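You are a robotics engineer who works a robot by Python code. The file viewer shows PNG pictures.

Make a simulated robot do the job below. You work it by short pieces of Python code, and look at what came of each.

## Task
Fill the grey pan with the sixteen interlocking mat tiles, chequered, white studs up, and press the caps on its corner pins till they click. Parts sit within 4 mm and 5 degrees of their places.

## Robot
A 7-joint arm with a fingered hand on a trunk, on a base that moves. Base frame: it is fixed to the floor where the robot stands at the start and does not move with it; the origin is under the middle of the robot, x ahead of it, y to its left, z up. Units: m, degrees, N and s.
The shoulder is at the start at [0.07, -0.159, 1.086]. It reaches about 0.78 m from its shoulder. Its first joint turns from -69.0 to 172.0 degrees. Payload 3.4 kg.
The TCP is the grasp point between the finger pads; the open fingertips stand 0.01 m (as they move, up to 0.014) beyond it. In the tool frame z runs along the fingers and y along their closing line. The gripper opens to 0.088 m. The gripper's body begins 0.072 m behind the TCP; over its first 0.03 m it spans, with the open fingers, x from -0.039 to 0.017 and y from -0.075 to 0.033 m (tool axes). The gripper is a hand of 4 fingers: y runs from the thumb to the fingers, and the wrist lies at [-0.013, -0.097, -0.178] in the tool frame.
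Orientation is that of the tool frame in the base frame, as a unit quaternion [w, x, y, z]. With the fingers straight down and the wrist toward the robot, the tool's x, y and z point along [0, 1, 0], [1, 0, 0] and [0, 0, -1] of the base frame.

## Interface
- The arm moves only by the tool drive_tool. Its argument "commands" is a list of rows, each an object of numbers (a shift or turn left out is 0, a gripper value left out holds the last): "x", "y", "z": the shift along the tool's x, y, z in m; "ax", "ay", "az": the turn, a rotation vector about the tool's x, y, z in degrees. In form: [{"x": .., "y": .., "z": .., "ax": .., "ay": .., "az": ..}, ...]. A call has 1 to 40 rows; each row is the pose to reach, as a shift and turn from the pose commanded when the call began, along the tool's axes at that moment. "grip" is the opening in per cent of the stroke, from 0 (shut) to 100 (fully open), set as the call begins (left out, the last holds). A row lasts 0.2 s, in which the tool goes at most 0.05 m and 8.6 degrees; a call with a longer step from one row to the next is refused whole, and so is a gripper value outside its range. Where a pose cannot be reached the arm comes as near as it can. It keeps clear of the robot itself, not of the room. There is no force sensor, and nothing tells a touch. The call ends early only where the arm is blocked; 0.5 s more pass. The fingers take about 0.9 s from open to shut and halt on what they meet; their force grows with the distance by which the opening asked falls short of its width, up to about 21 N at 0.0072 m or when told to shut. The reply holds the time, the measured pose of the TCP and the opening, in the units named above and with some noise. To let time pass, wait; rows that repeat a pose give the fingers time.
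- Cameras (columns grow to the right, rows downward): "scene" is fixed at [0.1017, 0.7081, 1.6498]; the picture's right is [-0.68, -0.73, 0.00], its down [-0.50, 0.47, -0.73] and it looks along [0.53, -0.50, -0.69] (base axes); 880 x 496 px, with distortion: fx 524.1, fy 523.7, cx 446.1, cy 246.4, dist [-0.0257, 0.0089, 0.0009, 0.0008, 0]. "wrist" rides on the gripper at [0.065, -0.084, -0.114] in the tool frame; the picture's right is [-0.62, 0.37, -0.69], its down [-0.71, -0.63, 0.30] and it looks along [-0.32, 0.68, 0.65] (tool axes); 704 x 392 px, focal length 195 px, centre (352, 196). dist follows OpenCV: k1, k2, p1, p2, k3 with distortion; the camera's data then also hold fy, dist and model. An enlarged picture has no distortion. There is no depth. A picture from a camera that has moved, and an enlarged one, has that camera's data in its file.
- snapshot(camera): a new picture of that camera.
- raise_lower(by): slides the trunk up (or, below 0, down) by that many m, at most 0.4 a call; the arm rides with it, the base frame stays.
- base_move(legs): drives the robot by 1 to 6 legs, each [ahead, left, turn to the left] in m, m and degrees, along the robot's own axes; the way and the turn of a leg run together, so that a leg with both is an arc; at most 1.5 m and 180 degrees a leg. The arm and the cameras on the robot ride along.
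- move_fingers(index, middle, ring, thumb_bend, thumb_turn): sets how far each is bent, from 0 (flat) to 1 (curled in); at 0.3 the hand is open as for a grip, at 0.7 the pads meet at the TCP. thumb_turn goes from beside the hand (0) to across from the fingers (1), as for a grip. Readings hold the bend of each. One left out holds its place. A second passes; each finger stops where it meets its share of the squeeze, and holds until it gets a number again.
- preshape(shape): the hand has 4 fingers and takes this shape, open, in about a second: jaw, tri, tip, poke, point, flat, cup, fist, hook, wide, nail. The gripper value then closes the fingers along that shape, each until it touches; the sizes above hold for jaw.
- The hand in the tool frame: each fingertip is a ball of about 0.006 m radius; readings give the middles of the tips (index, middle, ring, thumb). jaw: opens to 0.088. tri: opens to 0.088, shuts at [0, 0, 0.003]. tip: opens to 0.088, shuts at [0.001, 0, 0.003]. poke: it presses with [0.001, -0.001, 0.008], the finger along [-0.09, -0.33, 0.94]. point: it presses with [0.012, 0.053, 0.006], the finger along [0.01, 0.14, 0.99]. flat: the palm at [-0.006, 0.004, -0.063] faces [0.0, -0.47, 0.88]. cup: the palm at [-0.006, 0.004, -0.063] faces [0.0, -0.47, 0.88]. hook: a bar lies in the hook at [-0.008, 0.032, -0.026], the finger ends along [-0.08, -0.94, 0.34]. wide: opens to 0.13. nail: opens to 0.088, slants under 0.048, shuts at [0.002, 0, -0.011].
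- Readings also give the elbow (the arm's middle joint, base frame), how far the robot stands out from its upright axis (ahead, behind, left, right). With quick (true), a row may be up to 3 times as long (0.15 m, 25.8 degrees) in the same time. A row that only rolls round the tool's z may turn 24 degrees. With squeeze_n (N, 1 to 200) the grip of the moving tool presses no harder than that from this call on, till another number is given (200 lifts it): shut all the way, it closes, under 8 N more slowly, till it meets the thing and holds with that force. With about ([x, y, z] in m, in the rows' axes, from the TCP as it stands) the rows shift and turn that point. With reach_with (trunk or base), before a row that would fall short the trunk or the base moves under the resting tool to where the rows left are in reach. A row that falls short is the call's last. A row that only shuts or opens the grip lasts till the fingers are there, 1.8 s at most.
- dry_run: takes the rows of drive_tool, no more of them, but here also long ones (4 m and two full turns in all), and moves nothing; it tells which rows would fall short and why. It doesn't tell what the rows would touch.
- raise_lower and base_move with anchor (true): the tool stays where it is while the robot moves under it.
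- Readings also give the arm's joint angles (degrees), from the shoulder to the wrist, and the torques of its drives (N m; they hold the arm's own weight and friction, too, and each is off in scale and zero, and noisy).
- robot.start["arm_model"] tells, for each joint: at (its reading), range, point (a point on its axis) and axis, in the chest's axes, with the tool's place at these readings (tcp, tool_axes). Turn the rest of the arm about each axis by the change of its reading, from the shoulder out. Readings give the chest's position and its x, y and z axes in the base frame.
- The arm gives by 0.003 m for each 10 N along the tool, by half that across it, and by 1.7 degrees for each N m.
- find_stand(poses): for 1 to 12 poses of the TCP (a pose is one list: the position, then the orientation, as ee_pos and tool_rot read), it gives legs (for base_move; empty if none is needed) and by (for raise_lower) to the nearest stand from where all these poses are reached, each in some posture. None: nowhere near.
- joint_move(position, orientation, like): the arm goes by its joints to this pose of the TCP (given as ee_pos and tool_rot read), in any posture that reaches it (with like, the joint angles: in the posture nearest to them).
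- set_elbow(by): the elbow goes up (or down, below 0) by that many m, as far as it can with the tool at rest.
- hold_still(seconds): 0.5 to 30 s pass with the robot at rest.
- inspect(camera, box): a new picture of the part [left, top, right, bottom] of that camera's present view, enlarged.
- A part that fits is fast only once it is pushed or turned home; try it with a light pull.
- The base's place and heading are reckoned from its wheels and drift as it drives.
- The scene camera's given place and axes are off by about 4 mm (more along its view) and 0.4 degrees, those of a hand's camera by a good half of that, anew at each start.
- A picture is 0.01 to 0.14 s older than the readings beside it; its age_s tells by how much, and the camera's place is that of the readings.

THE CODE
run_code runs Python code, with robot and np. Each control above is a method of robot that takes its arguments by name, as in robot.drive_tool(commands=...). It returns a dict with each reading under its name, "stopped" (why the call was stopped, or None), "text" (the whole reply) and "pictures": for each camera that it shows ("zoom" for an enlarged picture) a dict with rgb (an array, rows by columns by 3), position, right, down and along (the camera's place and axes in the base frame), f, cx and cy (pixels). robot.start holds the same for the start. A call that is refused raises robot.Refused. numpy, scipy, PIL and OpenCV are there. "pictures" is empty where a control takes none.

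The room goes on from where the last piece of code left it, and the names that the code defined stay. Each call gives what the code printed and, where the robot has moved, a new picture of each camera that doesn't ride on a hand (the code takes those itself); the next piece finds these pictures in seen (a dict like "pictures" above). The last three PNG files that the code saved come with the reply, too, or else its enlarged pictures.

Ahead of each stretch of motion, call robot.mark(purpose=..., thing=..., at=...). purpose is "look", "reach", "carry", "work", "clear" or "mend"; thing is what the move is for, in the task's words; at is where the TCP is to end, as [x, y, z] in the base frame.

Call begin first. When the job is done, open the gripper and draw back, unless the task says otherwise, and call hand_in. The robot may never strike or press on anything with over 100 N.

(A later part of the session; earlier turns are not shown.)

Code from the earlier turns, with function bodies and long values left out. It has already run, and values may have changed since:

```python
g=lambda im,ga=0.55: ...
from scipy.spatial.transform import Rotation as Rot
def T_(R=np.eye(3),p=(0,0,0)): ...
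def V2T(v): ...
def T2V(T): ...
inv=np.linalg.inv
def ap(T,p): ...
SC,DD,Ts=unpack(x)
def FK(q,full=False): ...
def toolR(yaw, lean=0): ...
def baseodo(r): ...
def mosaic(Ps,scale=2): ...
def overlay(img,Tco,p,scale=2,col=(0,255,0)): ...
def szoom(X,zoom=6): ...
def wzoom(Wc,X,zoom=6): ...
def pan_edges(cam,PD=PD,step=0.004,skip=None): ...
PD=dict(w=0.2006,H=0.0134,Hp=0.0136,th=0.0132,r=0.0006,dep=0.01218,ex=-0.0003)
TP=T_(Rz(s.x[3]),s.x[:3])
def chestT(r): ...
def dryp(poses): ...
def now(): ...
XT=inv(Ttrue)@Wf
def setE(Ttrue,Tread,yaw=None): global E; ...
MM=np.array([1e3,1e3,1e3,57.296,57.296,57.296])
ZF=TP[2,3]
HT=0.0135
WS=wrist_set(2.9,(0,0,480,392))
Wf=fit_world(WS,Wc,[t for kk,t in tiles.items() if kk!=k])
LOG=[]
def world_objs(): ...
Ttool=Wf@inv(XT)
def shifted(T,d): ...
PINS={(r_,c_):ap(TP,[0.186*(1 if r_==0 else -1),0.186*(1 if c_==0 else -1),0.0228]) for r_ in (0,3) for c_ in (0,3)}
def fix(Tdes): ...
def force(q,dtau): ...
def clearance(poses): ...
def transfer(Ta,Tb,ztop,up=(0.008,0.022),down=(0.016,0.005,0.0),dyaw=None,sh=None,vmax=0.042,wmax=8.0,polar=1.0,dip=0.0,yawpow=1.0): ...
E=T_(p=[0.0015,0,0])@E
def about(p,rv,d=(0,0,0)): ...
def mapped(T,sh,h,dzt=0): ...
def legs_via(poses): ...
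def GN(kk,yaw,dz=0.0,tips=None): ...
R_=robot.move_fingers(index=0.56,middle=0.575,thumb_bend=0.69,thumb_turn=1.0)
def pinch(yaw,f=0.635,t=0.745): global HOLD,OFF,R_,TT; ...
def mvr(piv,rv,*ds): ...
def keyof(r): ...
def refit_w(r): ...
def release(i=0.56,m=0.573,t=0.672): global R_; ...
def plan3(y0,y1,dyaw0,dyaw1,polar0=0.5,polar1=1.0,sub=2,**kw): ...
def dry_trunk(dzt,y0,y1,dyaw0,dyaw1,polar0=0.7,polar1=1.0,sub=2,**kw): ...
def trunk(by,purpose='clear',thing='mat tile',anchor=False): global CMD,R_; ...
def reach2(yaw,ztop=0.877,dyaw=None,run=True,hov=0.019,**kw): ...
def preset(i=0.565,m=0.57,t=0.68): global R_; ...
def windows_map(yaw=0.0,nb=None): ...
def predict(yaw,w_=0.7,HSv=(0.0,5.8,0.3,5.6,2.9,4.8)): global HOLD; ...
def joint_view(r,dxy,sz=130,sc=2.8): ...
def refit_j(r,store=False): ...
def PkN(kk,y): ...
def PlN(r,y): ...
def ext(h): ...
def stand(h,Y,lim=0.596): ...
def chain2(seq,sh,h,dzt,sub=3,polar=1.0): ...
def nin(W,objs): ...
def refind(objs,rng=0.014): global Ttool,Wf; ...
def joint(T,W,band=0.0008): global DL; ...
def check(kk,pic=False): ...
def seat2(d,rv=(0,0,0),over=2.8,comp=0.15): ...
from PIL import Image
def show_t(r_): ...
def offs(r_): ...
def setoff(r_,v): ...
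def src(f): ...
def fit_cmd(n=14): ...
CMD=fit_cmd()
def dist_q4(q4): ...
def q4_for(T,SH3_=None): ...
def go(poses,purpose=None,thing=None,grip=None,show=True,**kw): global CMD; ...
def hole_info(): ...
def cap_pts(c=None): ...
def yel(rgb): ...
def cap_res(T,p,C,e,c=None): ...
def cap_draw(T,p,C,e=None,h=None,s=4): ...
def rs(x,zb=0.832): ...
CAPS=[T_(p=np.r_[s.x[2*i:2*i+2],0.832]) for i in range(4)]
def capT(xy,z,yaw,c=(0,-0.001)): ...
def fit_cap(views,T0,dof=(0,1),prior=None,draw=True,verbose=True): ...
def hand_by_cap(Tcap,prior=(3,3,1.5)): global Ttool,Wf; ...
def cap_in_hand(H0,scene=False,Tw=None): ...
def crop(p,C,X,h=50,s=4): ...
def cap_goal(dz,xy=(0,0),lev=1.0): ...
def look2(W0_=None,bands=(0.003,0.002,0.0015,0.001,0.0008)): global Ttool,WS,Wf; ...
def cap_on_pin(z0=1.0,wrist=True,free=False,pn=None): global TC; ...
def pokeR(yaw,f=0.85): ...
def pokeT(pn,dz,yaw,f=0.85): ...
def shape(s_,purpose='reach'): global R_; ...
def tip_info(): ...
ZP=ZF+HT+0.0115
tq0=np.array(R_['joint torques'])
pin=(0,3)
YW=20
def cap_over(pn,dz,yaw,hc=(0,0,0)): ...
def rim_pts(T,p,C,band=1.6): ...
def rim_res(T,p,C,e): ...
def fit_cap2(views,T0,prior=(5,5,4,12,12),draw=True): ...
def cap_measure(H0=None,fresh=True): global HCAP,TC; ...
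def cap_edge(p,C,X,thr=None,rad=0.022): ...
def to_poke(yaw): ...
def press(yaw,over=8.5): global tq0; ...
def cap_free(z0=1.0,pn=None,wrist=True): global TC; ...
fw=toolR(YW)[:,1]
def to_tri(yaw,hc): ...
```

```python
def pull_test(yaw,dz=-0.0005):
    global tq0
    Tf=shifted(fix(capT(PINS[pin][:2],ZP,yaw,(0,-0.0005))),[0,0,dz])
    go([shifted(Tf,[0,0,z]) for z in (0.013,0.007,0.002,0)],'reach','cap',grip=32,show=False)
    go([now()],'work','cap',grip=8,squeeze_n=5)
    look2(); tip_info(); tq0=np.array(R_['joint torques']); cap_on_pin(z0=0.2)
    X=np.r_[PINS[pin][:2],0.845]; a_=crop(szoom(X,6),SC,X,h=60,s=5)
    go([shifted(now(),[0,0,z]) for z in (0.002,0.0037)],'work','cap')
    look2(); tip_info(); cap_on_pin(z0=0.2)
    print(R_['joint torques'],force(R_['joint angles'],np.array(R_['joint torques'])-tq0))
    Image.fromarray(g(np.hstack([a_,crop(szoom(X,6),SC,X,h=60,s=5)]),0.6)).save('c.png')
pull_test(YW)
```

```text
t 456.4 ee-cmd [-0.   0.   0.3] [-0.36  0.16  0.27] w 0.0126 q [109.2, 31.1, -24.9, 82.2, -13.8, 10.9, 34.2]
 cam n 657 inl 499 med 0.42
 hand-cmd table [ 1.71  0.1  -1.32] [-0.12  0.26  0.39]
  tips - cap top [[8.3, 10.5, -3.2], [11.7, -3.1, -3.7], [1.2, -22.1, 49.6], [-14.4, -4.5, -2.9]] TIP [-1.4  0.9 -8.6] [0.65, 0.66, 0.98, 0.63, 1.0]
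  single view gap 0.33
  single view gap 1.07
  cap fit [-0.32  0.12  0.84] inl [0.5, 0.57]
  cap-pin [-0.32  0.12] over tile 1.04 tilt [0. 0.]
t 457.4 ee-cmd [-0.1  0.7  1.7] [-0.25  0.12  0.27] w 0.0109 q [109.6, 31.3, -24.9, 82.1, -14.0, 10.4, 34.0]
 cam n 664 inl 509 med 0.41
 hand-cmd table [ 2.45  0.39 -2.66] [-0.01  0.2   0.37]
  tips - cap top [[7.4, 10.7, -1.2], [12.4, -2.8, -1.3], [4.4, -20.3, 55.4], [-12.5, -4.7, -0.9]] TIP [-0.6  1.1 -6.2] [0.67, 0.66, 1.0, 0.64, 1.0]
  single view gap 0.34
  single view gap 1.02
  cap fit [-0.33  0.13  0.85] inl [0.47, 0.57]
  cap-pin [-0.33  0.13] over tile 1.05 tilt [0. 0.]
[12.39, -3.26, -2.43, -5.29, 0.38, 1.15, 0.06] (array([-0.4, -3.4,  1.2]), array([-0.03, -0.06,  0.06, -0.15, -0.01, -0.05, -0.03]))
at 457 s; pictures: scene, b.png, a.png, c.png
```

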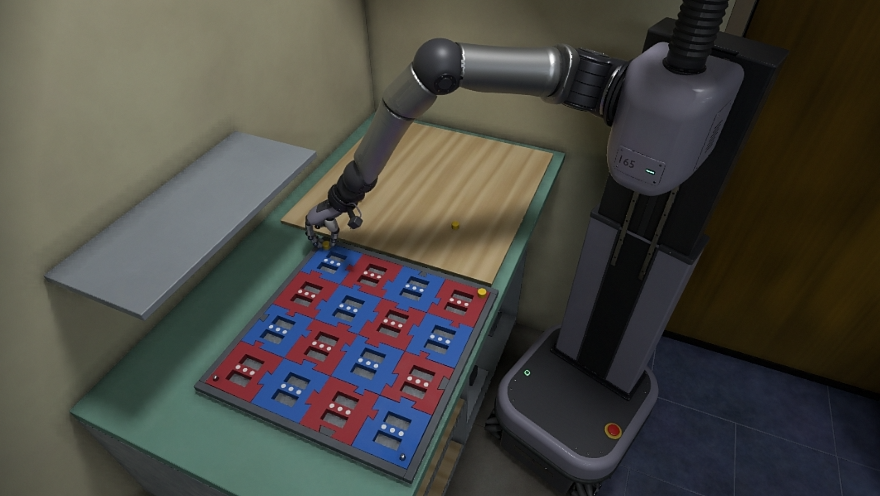

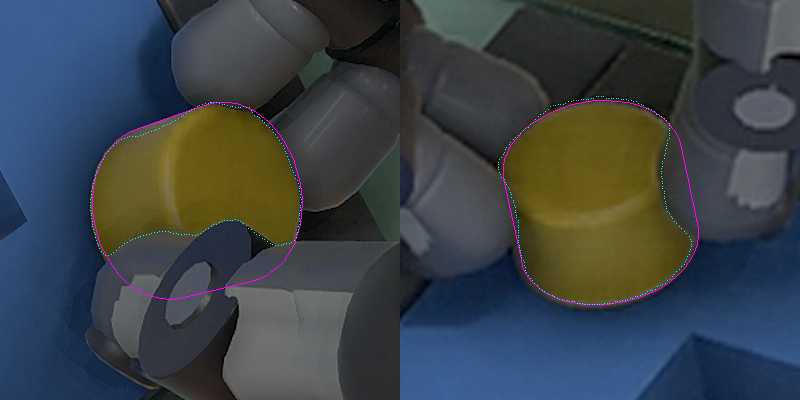

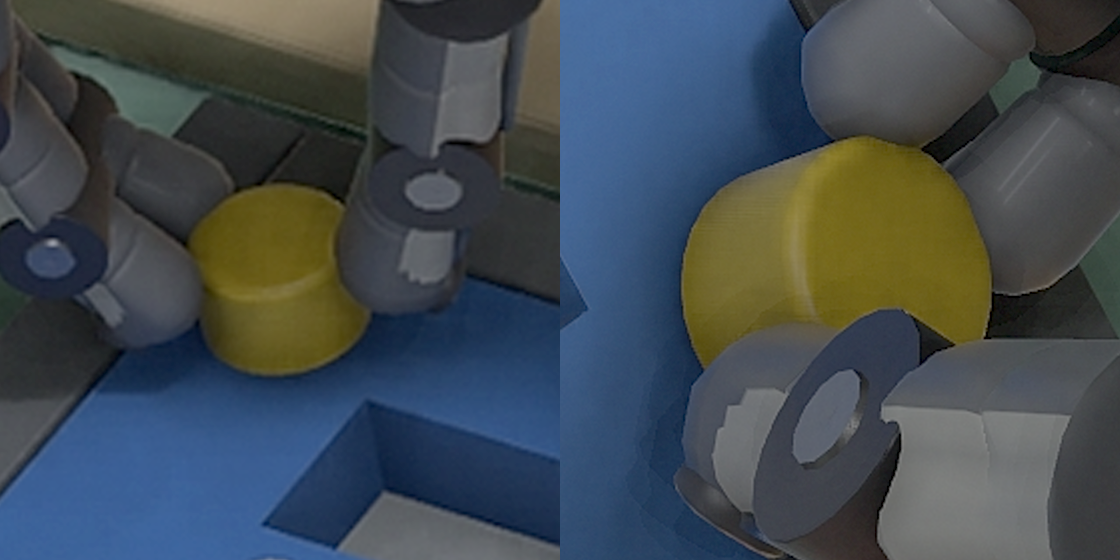

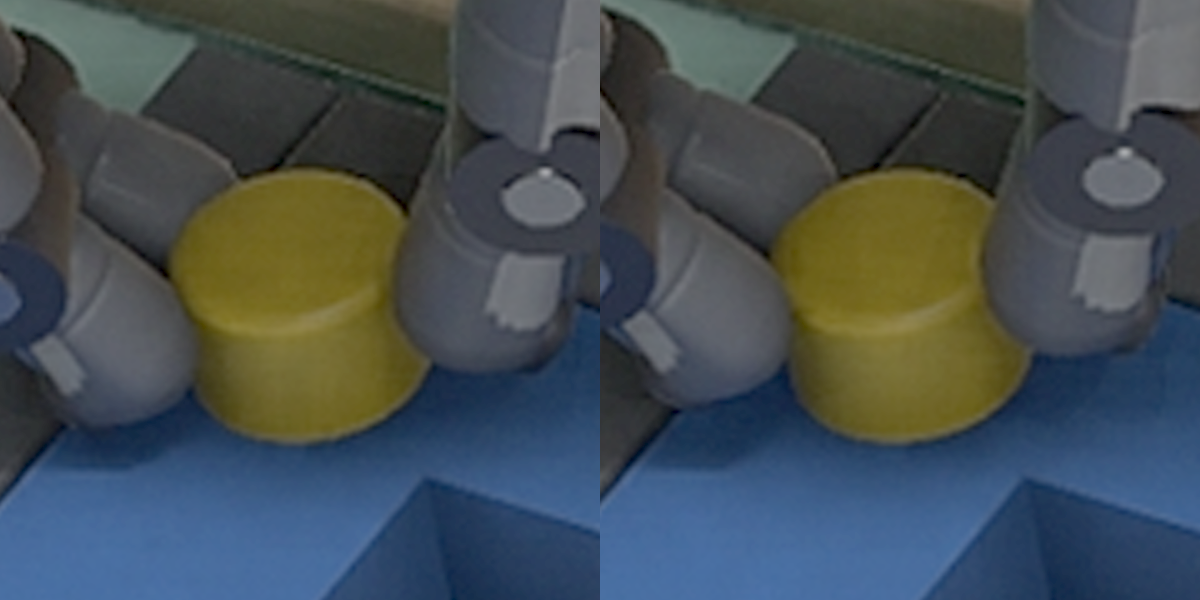

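```python
src(setE); src(legs_via); src(baseodo); src(mapped)
B_now=E@baseodo(R_); print(np.round(B_now[:3,3],4),np.degrees(np.arctan2(B_now[1,0],B_now[0,0])).round(2), ext(72))
dB=np.array([-0.018,0.29,0])
Bg=shifted(B_now,dB); print(legs_via([Bg]))
T_f,pts,axs=FK(np.array(R_['joint angles'],float),True); SH3=ap(E@chestT(R_),np.array(pts)[1]); print(SH3.round(3))
for nm_,xy in [('cap1',CAPS[0][:2,3]),('cap3',CAPS[2][:2,3]),((0,0),PINS[(0,0)][:2]),((3,0),PINS[(3,0)][:2]),((0,3),PINS[(0,3)][:2])]:
    v=np.array(xy)-SC[:2,3]; print(nm_,'side view at yaw',round(np.degrees(np.arctan2(v[1],v[0]))+90),{y:int(q4_for(capT(xy,0.85,y),SH3+dB)) for y in (-30,-15,0,15,30,45,60,75,90)})
```

```text
setE 
 Ttrue inv Tread call1 @ ->dE 
 yaw pop_jump_if_not_none:to L1 np arctan2 dE (1, 0) binary_subscr dE (0, 1) binary_subscr - dE (0, 0) binary_subscr dE (1, 1) binary_subscr + call2 ->yaw 
 T_ Rz yaw call1 call1 ->E Ttrue None 3 build_slice 3 build_tuple binary_subscr E None 3 build_slice None 3 build_slice build_tuple binary_subscr Tread None 3 build_slice 3 build_tuple binary_subscr @ - E None 3 build_slice 3 build_tuple -> print 'E' np degrees yaw call1 round 2 call1 E None 3 build_slice 3 build_tuple binary_subscr 'tilt' np degrees T2V dE inv E call1 @ call1 3 5 binary_slice call1 round 2 call1 call5 return_const:None
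legs_via 
 E baseodo R_ call1 @ ->B build_list ->legs build_list ->tr 
 poses get_iter extended_arg for_iter:to L4 ->Bn 
 inv B call1 Bn @ ->rel np arctan2 rel (1, 0) binary_subscr rel (0, 0) binary_subscr call2 ->th 
 <code object <lambda> at 0x7fbb94e8fa30, file "code156", line 5> make_function ->Vf 
 np linalg solve Vf th call1 rel None 2 build_slice 3 build_tuple binary_subscr call2 ->v, legs append float v 0 binary_subscr call1 float v 1 binary_subscr call1 float np degrees th call1 call1 build_list call1 
 np linspace 0 1 6 call3 get_iter for_iter:to L3 ->s_ 
 B T_ Rz th, s_ * call1 np r_ Vf th, s_ * call1 v @ s_ * 0 build_tuple binary_subscr call2 @ ->M np arctan2 M (1, 0) binary_subscr M (0, 0) binary_subscr call2 ->hh, tr append M (0, 3) binary_subscr 0.121 abs np cos hh call1 call1 abs np sin hh call1 call1 + * + 0.104 + call1 jump_backward:to L2 
 end_for 
 Bn ->B extended_arg jump_backward:to L1 
 end_for 
 legs np round tr 3 call2 build_tuple return_value
baseodo r 'robot x, y, heading' binary_subscr unpack_sequence ->x_, y_ ->h_ T_ Rz np radians h_ call1 call1 x_, y_ 0 build_list call2 return_value
mapped shifted E baseodo R_ call1 @ inv baseT sh, h call2 call1 @ T @ 0 0 dzt unary_negative build_list call2 return_value
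[ 0.3454 -0.3599  0.0009] 72.06 0.2564688947910822
([[0.27036278259689156, 0.10643291683716061, -9.760368912221112e-16]], array([0.602, 0.598, 0.595, 0.591, 0.587, 0.584]))
[ 0.493 -0.332  1.217]
cap1 side view at yaw 34 {-30: 67, -15: 66, 0: 60, 15: 51, 30: 37, 45: 2, 60: 2, 75: 2, 90: 2}
cap3 side view at yaw 21 {-30: 124, -15: 121, 0: 117, 15: 111, 30: 105, 45: 99, 60: 94, 75: 88, 90: 83}
(0, 0) side view at yaw 61 {-30: 2, -15: 42, 0: 51, 15: 56, 30: 57, 45: 54, 60: 46, 75: 31, 90: 2}
(3, 0) side view at yaw 33 {-30: 100, -15: 107, 0: 112, 15: 117, 30: 121, 45: 124, 60: 125, 75: 124, 90: 122}
(0, 3) side view at yaw 40 {-30: 89, -15: 90, 0: 89, 15: 86, 30: 81, 45: 73, 60: 64, 75: 52, 90: 37}
at 457 s; pictures: none, as the robot has not moved
```

```python
go([shifted(now(),[0,0,z]) for z in (0.002,0.013,0.025,0.030)],'clear','cap',grip=36,squeeze_n=200)
look2(); cap_on_pin(z0=0.3); Wbefore=Wf.copy()
dB=np.array([-0.02,0.29,0]); legs,tr=legs_via([shifted(E@baseodo(R_),dB)])
robot.mark(purpose='reach',thing='cap',at=[float(v) for v in CMD[:3,3]])
R_=robot.base_move(legs=legs,anchor=True); print(R_['text'])
```

```text
t 458.8 ee-cmd [1.8 0.2 0.6] [-0.36  0.16  0.27] w 0.0323 q [116.3, 30.6, -27.5, 85.8, -14.9, 8.6, 33.0]
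 cam n 828 inl 685 med 0.34
 hand-cmd table [ 3.15  1.81 -1.12] [-0.13  0.23  0.4 ]
  single view gap 0.44
  single view gap 1.12
  cap fit [-0.36  0.07  0.84] inl [0.81, 0.65]
  cap-pin [-0.36  0.07] over tile 1.14 tilt [0. 0.]
t: 465.1
ee_pos: [0.9197, 0.2992, 0.8831]
tool_rot: [-0.001, 0.401, 0.916, 0.002]
grip_width: 0.0325
shape: tri
bend: [0.56, 0.56, 0.95, 0.56, 1.0]
fingertips: [[0.0066, 0.0216, 0.003], [-0.0072, 0.0219, 0.0029], [-0.0212, -0.0056, -0.0472], [0.0002, -0.0232, 0.0032]]
joint angles: [156.1, 60.6, -70.5, 94.4, -62.5, 25.0, 40.6]
joint torques: [2.5, -11.25, -1.0, -2.62, 0.41, 0.49, -0.01]
elbow: [0.7212, 0.2279, 1.3086]
trunk travel left (down, up): [-0.833, 0.007]
robot x, y, heading: [0.3172, 0.071, 94.9]
stands out: [0.245, 0.254, 0.254, 0.669]
chest position: [0.3094, 0.0595, 1.213]
chest axes: [[-0.0812, 0.9967, 0.0088], [-0.9967, -0.0812, -0.0058], [-0.0051, -0.0092, 0.9999]]
at 465 s; pictures: scene, b.png, a.png
```

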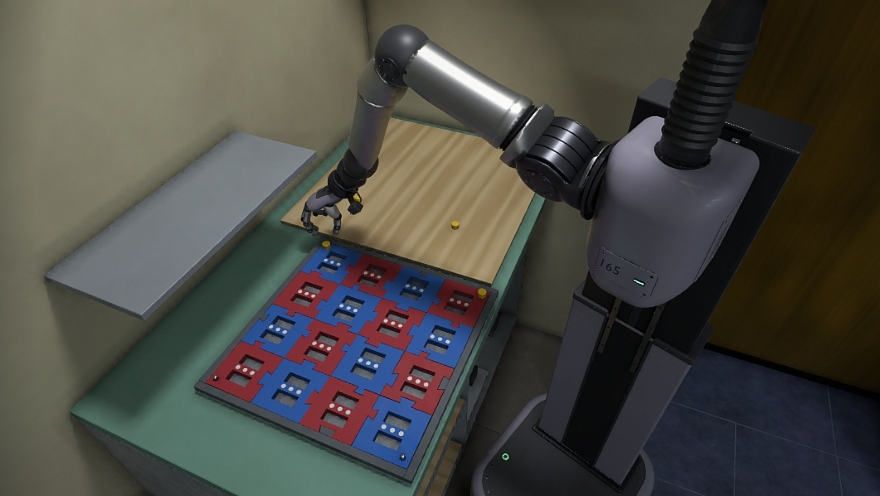

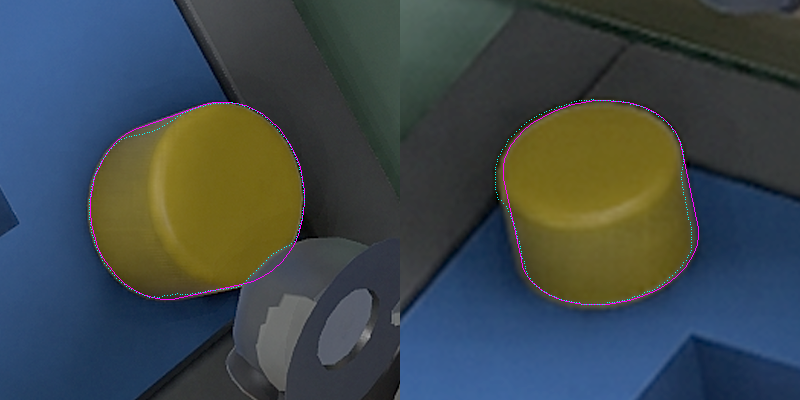

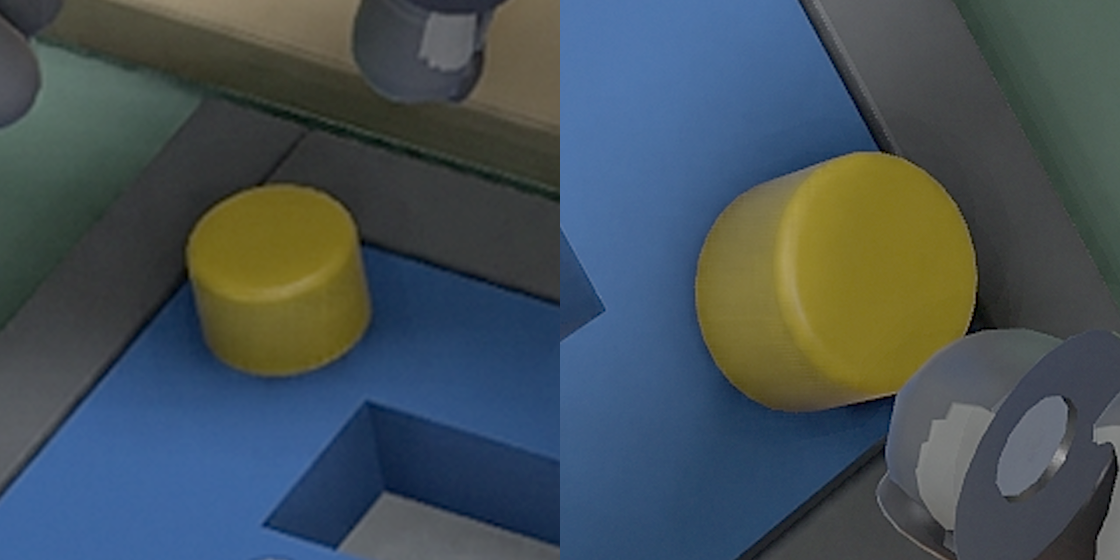

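```python
Cold=CMD.copy(); CMD=fit_cmd(); print('cmd change',(T2V(inv(Cold)@CMD)*MM).round(1))
Tprev=Wbefore@inv(XT); Rprev=LOG[-1]
look2(bands=(0.012,0.008,0.005,0.003,0.0015,0.001,0.0008))
print('hand moved',((Ttool[:3,3]-Tprev[:3,3])*1000).round(1),(T2V(inv(Tprev)@Ttool)*MM)[3:].round(2))
im=g(mosaic(WS),0.7)
for t in world_objs(): overlay(im,inv(Wf)@t['T'],t['p'])
overlay(im,inv(Wf)@TP,pan_edges(ap(inv(TP),Wf[:3,3]),PD)[0]); Image.fromarray(im[:,:960]).save('a.png')
```

```text
fit 14 0.0009 ee-cmd [ 0.36 -0.14  1.39  0.02  0.15 -0.13]
cmd change [-5.4 -2.4 -0.9 -0.2  0.2  0.6]
 cam n 806 inl 673 med 0.33
 hand-cmd table [ 2.43 -1.21 -1.75] [0.06 0.1  0.  ]
hand moved [-1.  -8.9  0.3] [0.   0.06 0.16]
at 465 s; pictures: scene, a.png
```

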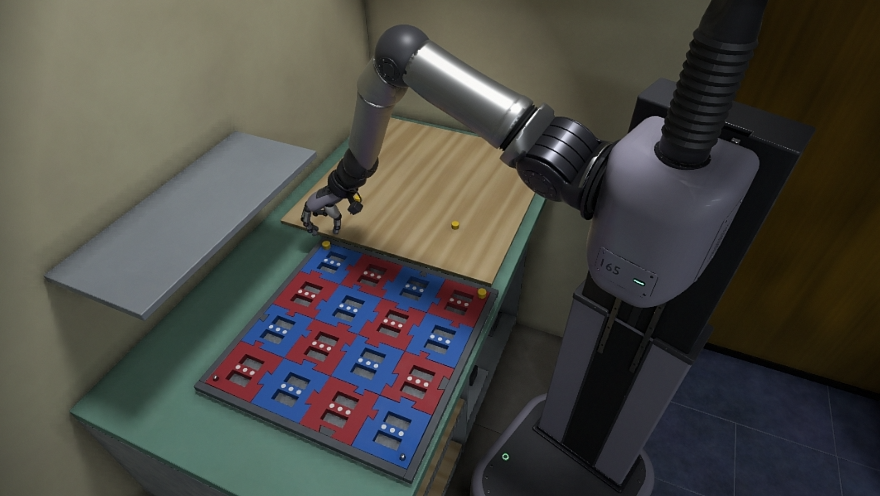

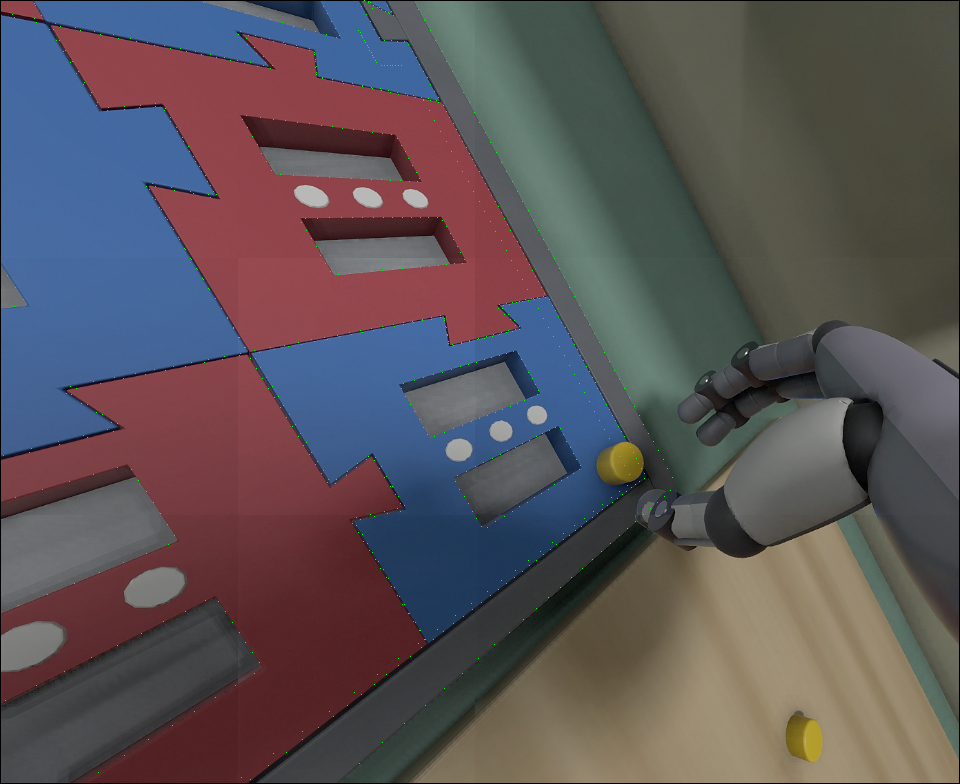

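```python
SHX=tuple((ap(E@chestT(R_),np.array(FK(np.array(R_['joint angles'],float),True)[1])[1]))[:2]); print(SHX)
def gripT(xy,z,yaw,c=(0,-0.0003)):
    dn=np.array([-np.sin(np.radians(3)),-np.sin(np.radians(3)),1]); dn/=np.linalg.norm(dn); ax=np.cross(dn,[0,0,1])
    Rm=toolR(yaw)@Rot.from_rotvec(ax/np.linalg.norm(ax)*np.arccos(dn[2])).as_matrix()
    return T_(Rm,np.r_[np.array(xy)[:2],z-0.003]-Rm@np.r_[c,0.003])
ci=0; pin=(0,0); YW=5; YP=40; ZG=0.8432
Pr=transfer(now(),shifted(gripT(CAPS[ci][:2,3],ZG+0.027,YW),[-0.0025,0.001,0.0005]),0.882,up=(),down=(0.005,0.0015,0),polar=0.0,sh=SHX)
Pc=transfer(gripT(CAPS[ci][:2,3],ZG,YW),gripT(PINS[pin][:2],0.863,YP),0.876,up=(0.008,0.02),down=(0.006,0.002,0),polar=0.0,sh=SHX)
print(len(Pr),dryp(Pr),clearance(Pr),[int(q4_for(p)) for p in Pr])
print(len(Pc),dryp(Pr+[gripT(CAPS[ci][:2,3],ZG,YW)]+Pc+[gripT(PINS[pin][:2],0.848,YP),pokeT(pin,0.013,YP),pokeT(pin,-0.01,YP)]),clearance(Pc),[int(q4_for(p)) for p in Pc])
go(Pr,'reach','cap')
THR=0.62; hand_by_cap(CAPS[ci],prior=(6,6,2))
```

```text
(np.float64(0.47329495743883887), np.float64(-0.054789982062067574))
8 every row is in reach 0.03718942825445518 [89, 85, 81, 75, 70, 66, 65, 65]
19 every row is in reach 0.03116232989386957 [61, 63, 66, 72, 77, 81, 84, 86, 86, 86, 85, 83, 79, 75, 69, 62, 58, 57, 57]
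t 466.9 ee-cmd [ 1.9 -0.9 -0.1] [ 0.03 -0.14  0.05] w 0.0325 q [146.4, 77.4, -87.9, 72.0, -69.7, 42.9, 70.9]
  cap fit [-2.33  0.44  0.04] inl [0.76]
  hand-cmd table [ 2.41 -1.05 -1.21] cap centre in tool [-1.4 -1.6 31.4]
at 467 s; pictures: scene, b.png, a.png
```

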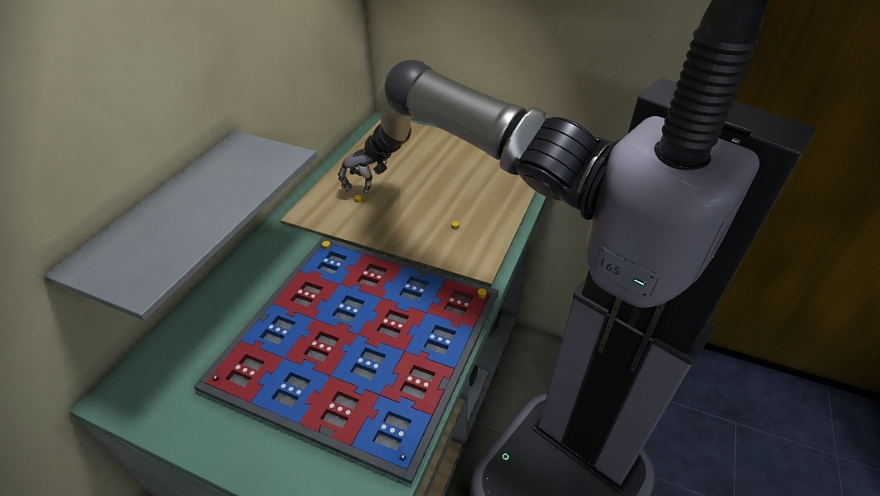

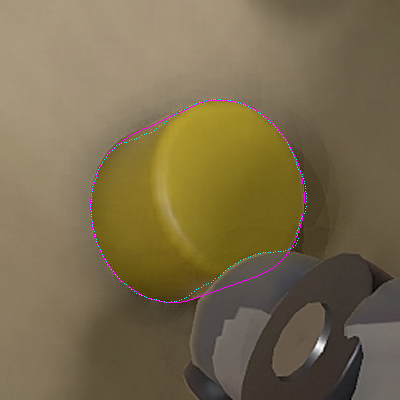

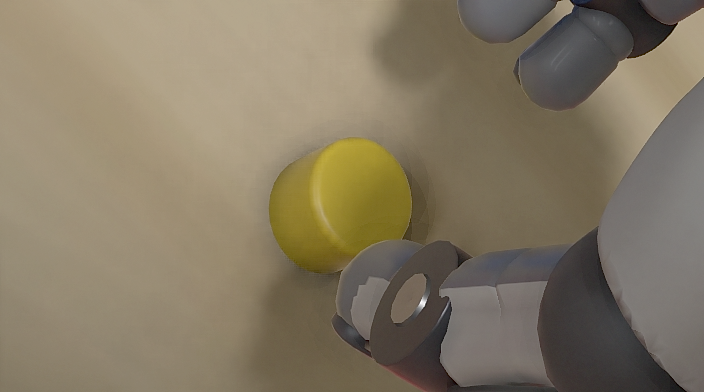

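```python
Tf=shifted(fix(gripT(CAPS[ci][:2,3],ZG,YW)),[0,0,-0.0003])
go([shifted(Tf,[0,0,z]) for z in (0.018,0.006,0.0)],'reach','cap',grip=28)
print(R_['bend'],(np.array(R_['fingertips'])*1000).round(1).tolist())
hand_by_cap(CAPS[ci],prior=(6,6,2))
X=ap(CAPS[ci],[0,0,0.012]); Image.fromarray(g(crop(szoom(X,6),SC,X,h=100,s=3),0.6)).save('c.png')
```

```text
t 468.0 ee-cmd [1.6 0.1 1.6] [ 0.13 -0.19  0.1 ] w 0.0237 q [147.2, 82.1, -85.1, 67.3, -70.0, 39.9, 69.1]
[0.58, 0.59, 0.95, 0.6, 1.0] [[8.1, 18.2, 3.1], [-6.6, 18.0, 3.0], [-21.2, -5.6, -47.2], [0.2, -15.8, 2.3]]
  cap fit [1.13 2.45 0.64] inl [0.66]
  hand-cmd table [ 0.92 -0.08 -1.28] cap centre in tool [-1.2  0.9  4.8]
at 468 s; pictures: scene, b.png, a.png, c.png
```

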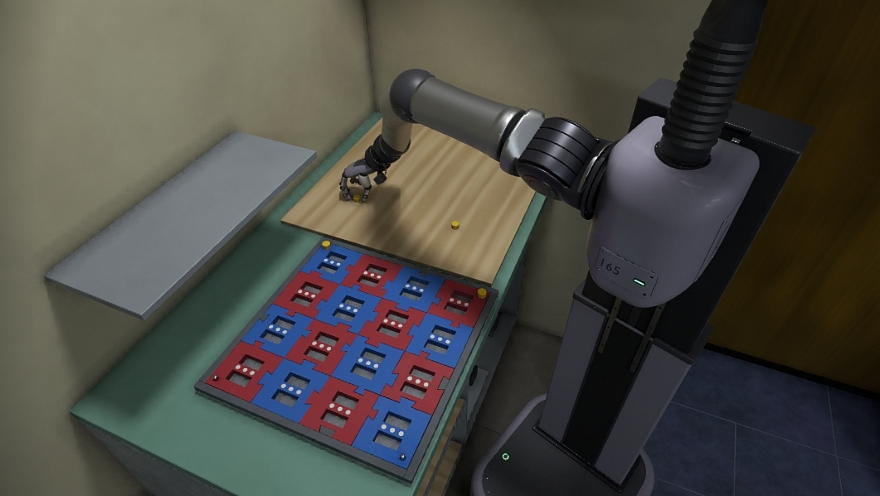

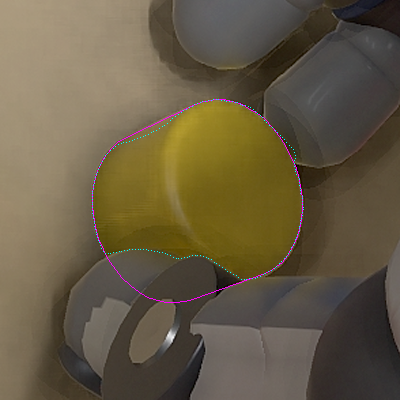

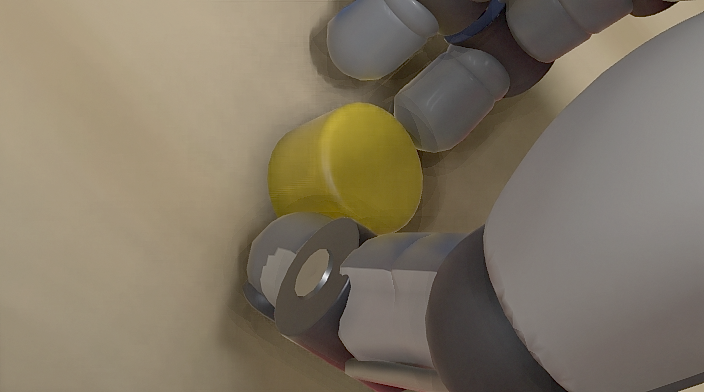

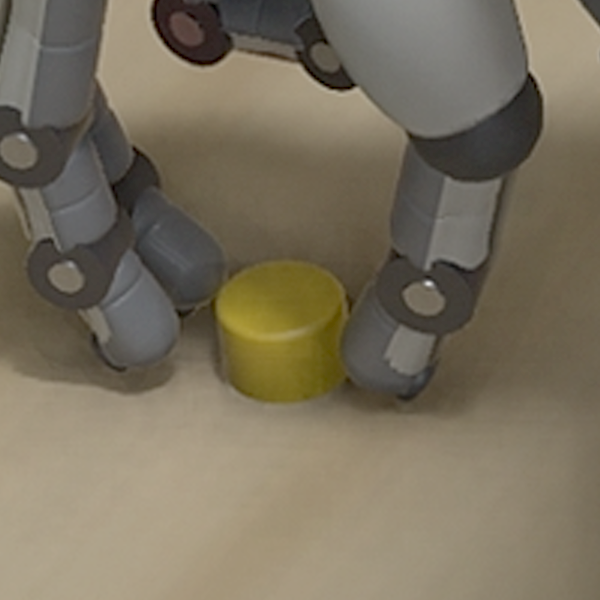

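```python
Tn_=now()@T_(p=[-0.0012,0.0005,0])
go([Tn_]*3,'reach','cap',grip=10,squeeze_n=4)
print(R_['bend'],(np.array(R_['fingertips'])*1000).round(1).tolist())
def cap_in_hand(H0):
    p=wzoom(XT,ap(H0,[0,0,0.006]),6)
    H=fit_cap2([(p,XT)],H0,prior=(5,5,3,8,8))
    print('  cap centre in tool',(ap(H,[0,0,0.006])*1000).round(2),'axis',np.degrees(H[:2,2]).round(1))
    Image.fromarray(g(p['rgb'],0.6)).save('a.png'); return H
HG0=inv(gripT((0,0),ZG,0))@T_(p=[0,0,0.832])
HCAP=cap_in_hand(HG0)
X=ap(CAPS[ci],[0,0,0.012]); Image.fromarray(g(crop(szoom(X,6),SC,X,h=100,s=3),0.6)).save('c.png')
```

```text
t 469.3 ee-cmd [ 0.9 -1.1 -0.1] [ 0.13 -0.19  0.1 ] w 0.0129 q [147.0, 82.3, -85.3, 66.9, -70.4, 40.1, 69.7]
[0.65, 0.65, 0.99, 0.65, 1.0] [[7.4, 11.8, 3.4], [-7.4, 11.5, 3.0], [-21.2, -5.9, -51.5], [0.8, -13.0, 2.9]]
  cap fit [-0.32  1.74 -0.69  1.44  2.6 ] inl [0.61] rim [(18, -0.02)]
  cap centre in tool [-0.44  1.32  4.5 ] axis [0.4 4.4]
at 469 s; pictures: scene, b.png, a.png, c.png
```

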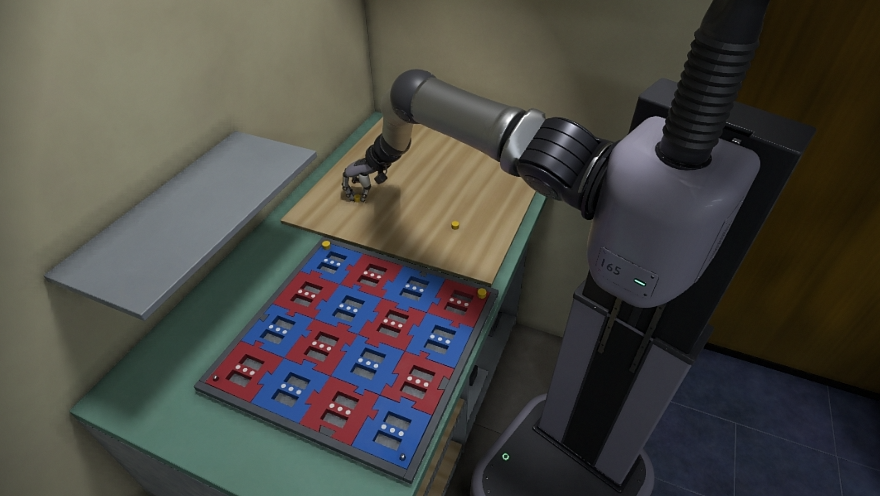

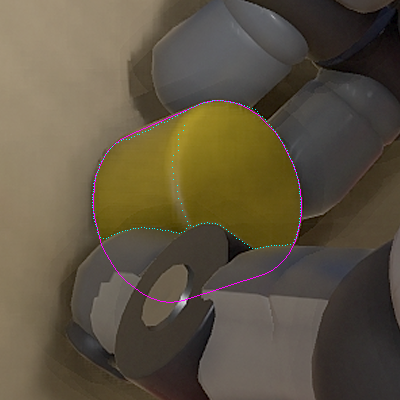

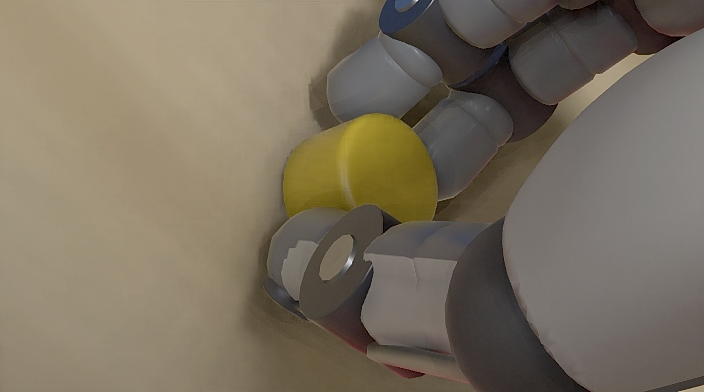

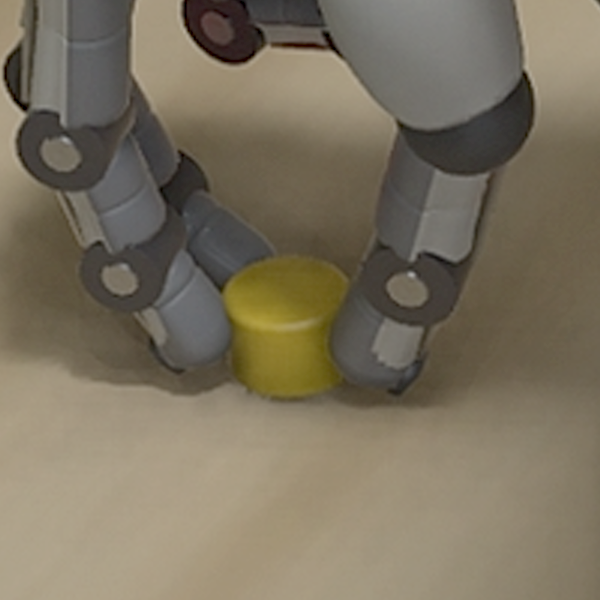

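```python
def cap_over(pn,dz,yaw,hc=(0,0,0)):
    Rm=gripT((0,0),0,yaw)[:3,:3]; return T_(Rm,PINS[pn]+np.array([0,0,dz])-Rm@HCAP[:3,3]-np.array(hc)*1e-3)
Pc=transfer(now(),cap_over(pin,0.005,YP,(3.0,-1.0,-1.0)),0.876,up=(0.008,0.02),down=(0.006,0.002,0),polar=0.0,dip=0.01,sh=SHX)
d=dryp(Pc); print(len(Pc),d,clearance(Pc),[int(q4_for(p)) for p in Pc]); assert d.startswith('every')
go(Pc,'carry','cap')
THR=0.45; cap_measure()
```

```text
19 every row is in reach 0.036987008927646066 [61, 63, 67, 73, 79, 84, 87, 89, 90, 90, 89, 86, 82, 77, 70, 64, 59, 58, 58]
t 474.2 ee-cmd [ 0.2 -0.7 -2.7] [-0.34 -0.19  0.16] w 0.0118 q [104.8, 46.3, 2.6, 62.5, -39.7, 0.0, 23.4]
 cam n 384 inl 306 med 0.3
 hand-cmd [-3.44 -0.11 -1.11 -0.25 -0.26  0.25] table [ 2.13 -2.78  0.92] read-cmd [-1.88 -0.63 -1.31 -0.23 -0.14  0.05]
  cap fit [ 0.69  0.5   0.68 -0.16 -0.93] inl [0.67, 0.56] rim [(17, 0.12), (30, -0.22)]
  cap fit [-0.06  0.   -0.1   0.19  0.11] inl [0.67] rim [(17, 0.02)]
   single tilt [ 1.6 -1.1]
  cap fit [-0.15  0.07  0.4  -0.73  0.99] inl [0.61] rim [(30, -0.01)]
   single tilt [ 2.5 -0.1]
  cap bottom - pin top [-0.02 -1.31  7.6 ] over tile 16.9 tilt [ 1.5 -0.9] | in tool [-0.46  2.21  3.87] [1.1 3.8]
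  tq [11.13, -2.07, 0.48, -3.67, 0.19, 0.57, 0.0] [0.65, 0.65, 1.0, 0.65, 1.0] 0.0118 tips over tile [24.3 24.  23.1]
at 474 s; pictures: scene, b.png, a.png
```

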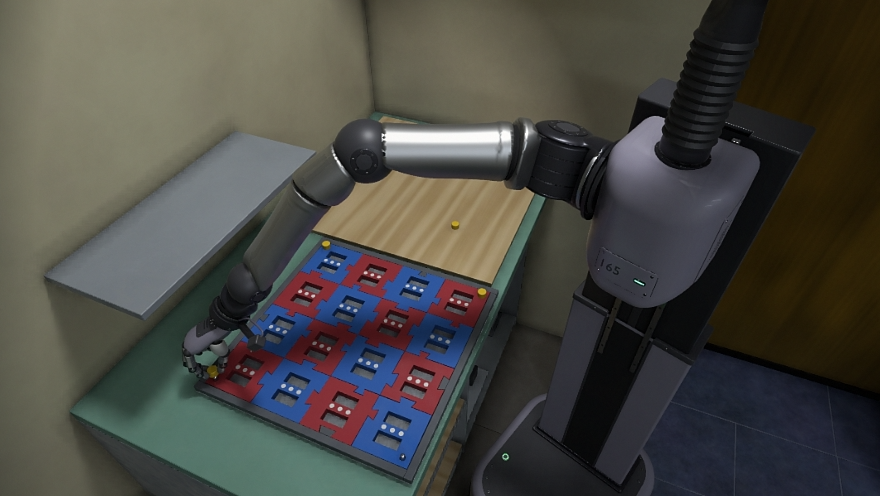

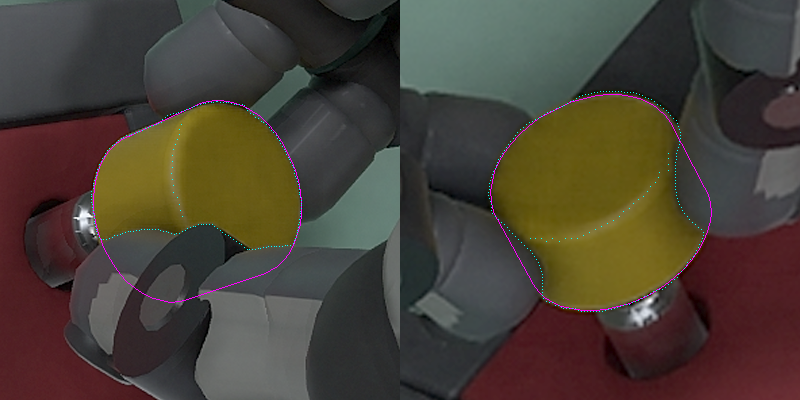

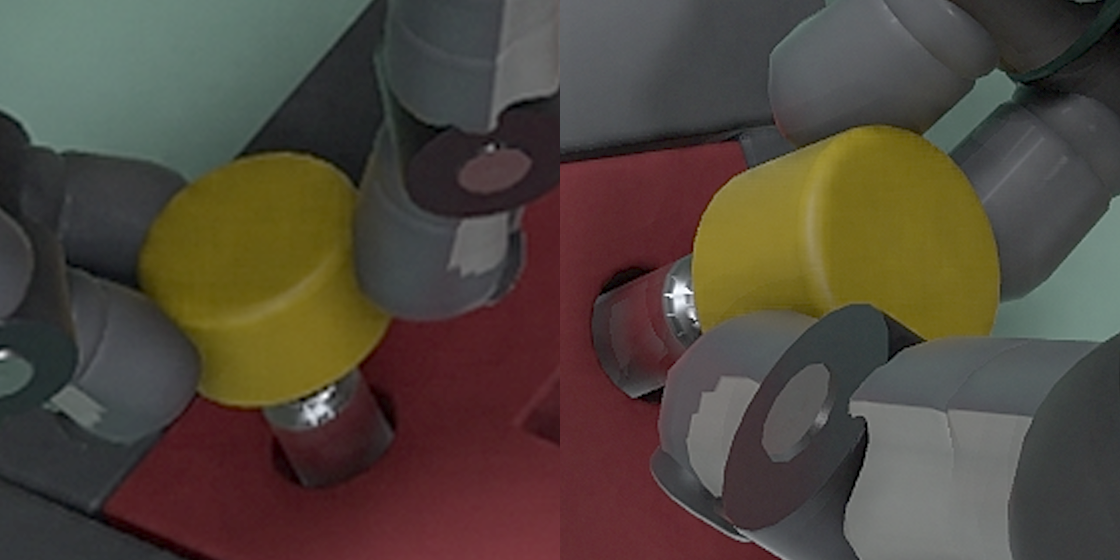

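```python
rv,d=cap_goal(1.8,lev=0.7); d[1]*=0.7
go([about(TC[:3,3],rv*a,[d[0]*b,d[1]*b,d[2]*c])@now() for a,b,c in [(0.7,0.8,0.6),(1,1,1)]],'carry','cap'); cap_measure()
```

```text
t 474.9 ee-cmd [-0.   1.3  0.3] [-0.39  0.01  0.09] w 0.0118 q [102.9, 44.7, 1.7, 61.4, -38.8, 1.0, 24.2]
 cam n 357 inl 280 med 0.29
 hand-cmd [-3.54  1.04 -0.71 -0.28  0.02  0.28] table [ 3.06 -2.08  0.66] read-cmd [-0.8  -0.7  -0.19 -0.27  0.01  0.01]
  cap fit [ 0.02  0.01 -0.05  0.04 -0.04] inl [0.67, 0.55] rim [(18, 0.08), (30, -0.11)]
  cap fit [-0.09  0.02 -0.06  0.27  0.08] inl [0.67] rim [(18, -0.01)]
   single tilt [ 0.6 -0.8]
  cap fit [-0.2   0.03  0.49 -1.22  0.6 ] inl [0.62] rim [(30, 0.01)]
   single tilt [1.2 0.7]
  cap bottom - pin top [0.94 0.35 1.42] over tile 10.72 tilt [ 0.6 -0.5] | in tool [-0.46  2.23  3.92] [1.1 3.8]
  tq [10.41, -2.26, 0.77, -4.37, 0.14, 0.48, -0.02] [0.65, 0.65, 1.0, 0.65, 1.0] 0.0118 tips over tile [18.1 18.  16.8]
at 475 s; pictures: scene, b.png, a.png
```

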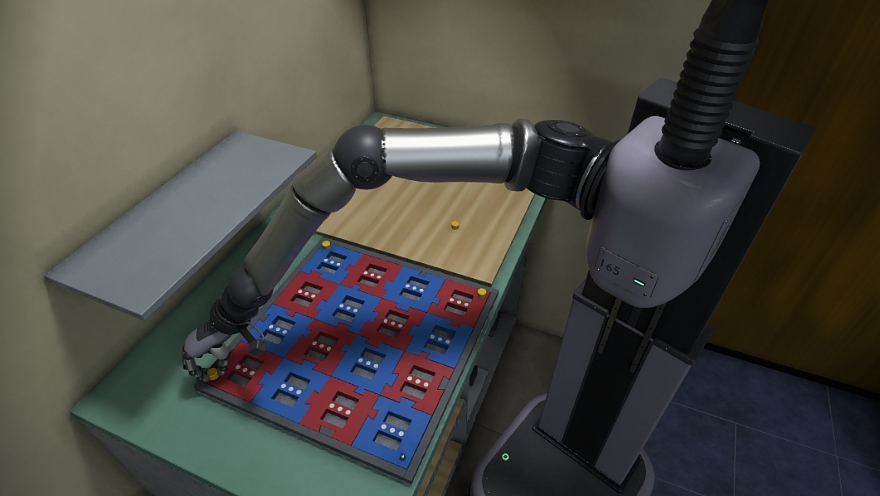

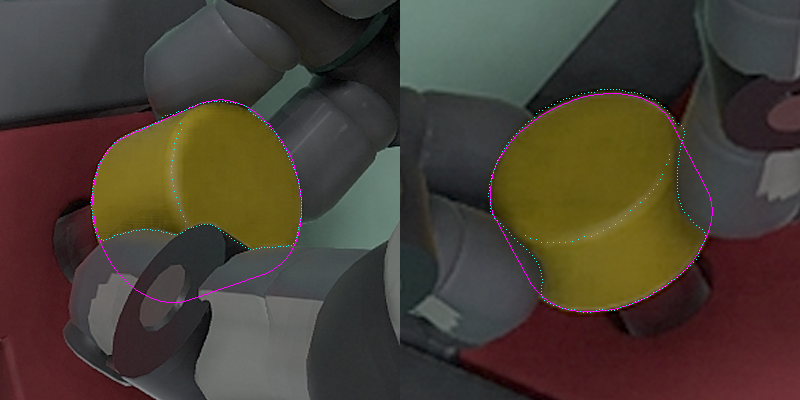

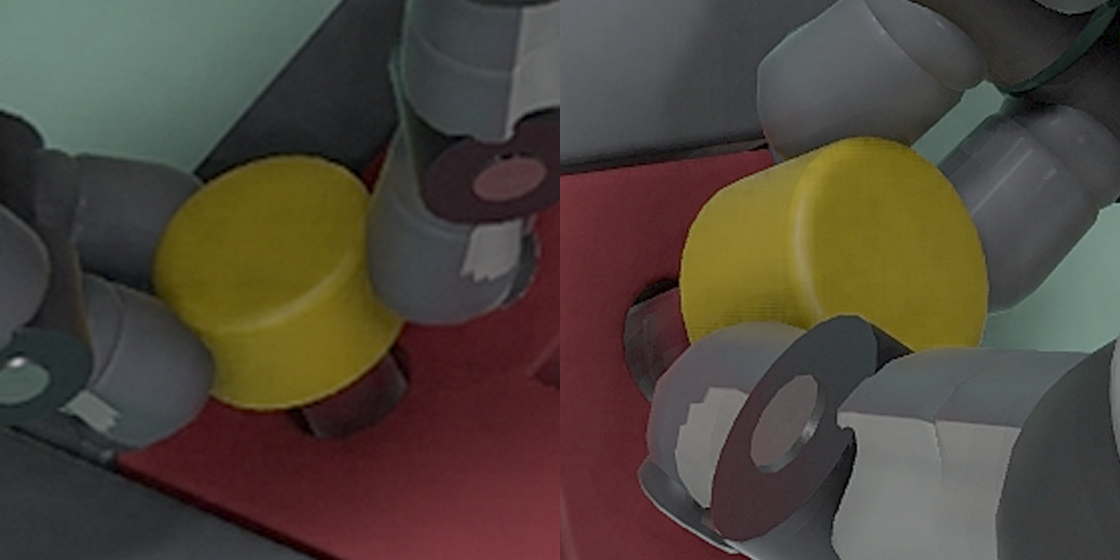

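```python
rv,d=cap_goal(0)
go([about(TC[:3,3],rv*a,[d[0]*b,d[1]*b,z])@now() for a,b,z in [(0.8,1,-1.2),(1,1,-4.6),(1,1,-8.5)]],'carry','cap'); cap_measure()
```

```text
t 475.9 ee-cmd [-0.5 -1.  -1. ] [-0.1   0.13  0.24] w 0.0117 q [101.3, 43.3, 0.9, 60.8, -37.8, 2.0, 25.0]
 cam n 352 inl 281 med 0.3
 hand-cmd [-3.59  0.45 -1.   -0.14  0.1   0.31] table [ 2.62 -2.51  0.95] read-cmd [-1.63 -0.35 -0.36 -0.11  0.19  0.13]
  cap fit [ 0.05  0.23  0.09  0.58 -0.01] inl [0.67, 0.67] rim [(18, 0.09), (30, -0.12)]
  cap fit [-0.16 -0.01  0.01  0.05  0.06] inl [0.67] rim [(18, 0.0)]
   single tilt [ 0.2 -0.6]
  cap fit [-0.14  0.06  0.35 -0.68  0.91] inl [0.7] rim [(31, -0.03)]
   single tilt [1.1 0.1]
  cap bottom - pin top [-0.41 -0.14 -6.74] over tile 2.56 tilt [ 0.2 -0.6] | in tool [-0.31  2.42  3.84] [0.7 3.4]
  tq [10.42, -1.34, 0.24, -4.15, 0.11, 0.37, -0.04] [0.64, 0.65, 1.0, 0.65, 1.0] 0.0117 tips over tile [9.8 9.8 8.5]
at 476 s; pictures: scene, b.png, a.png
```

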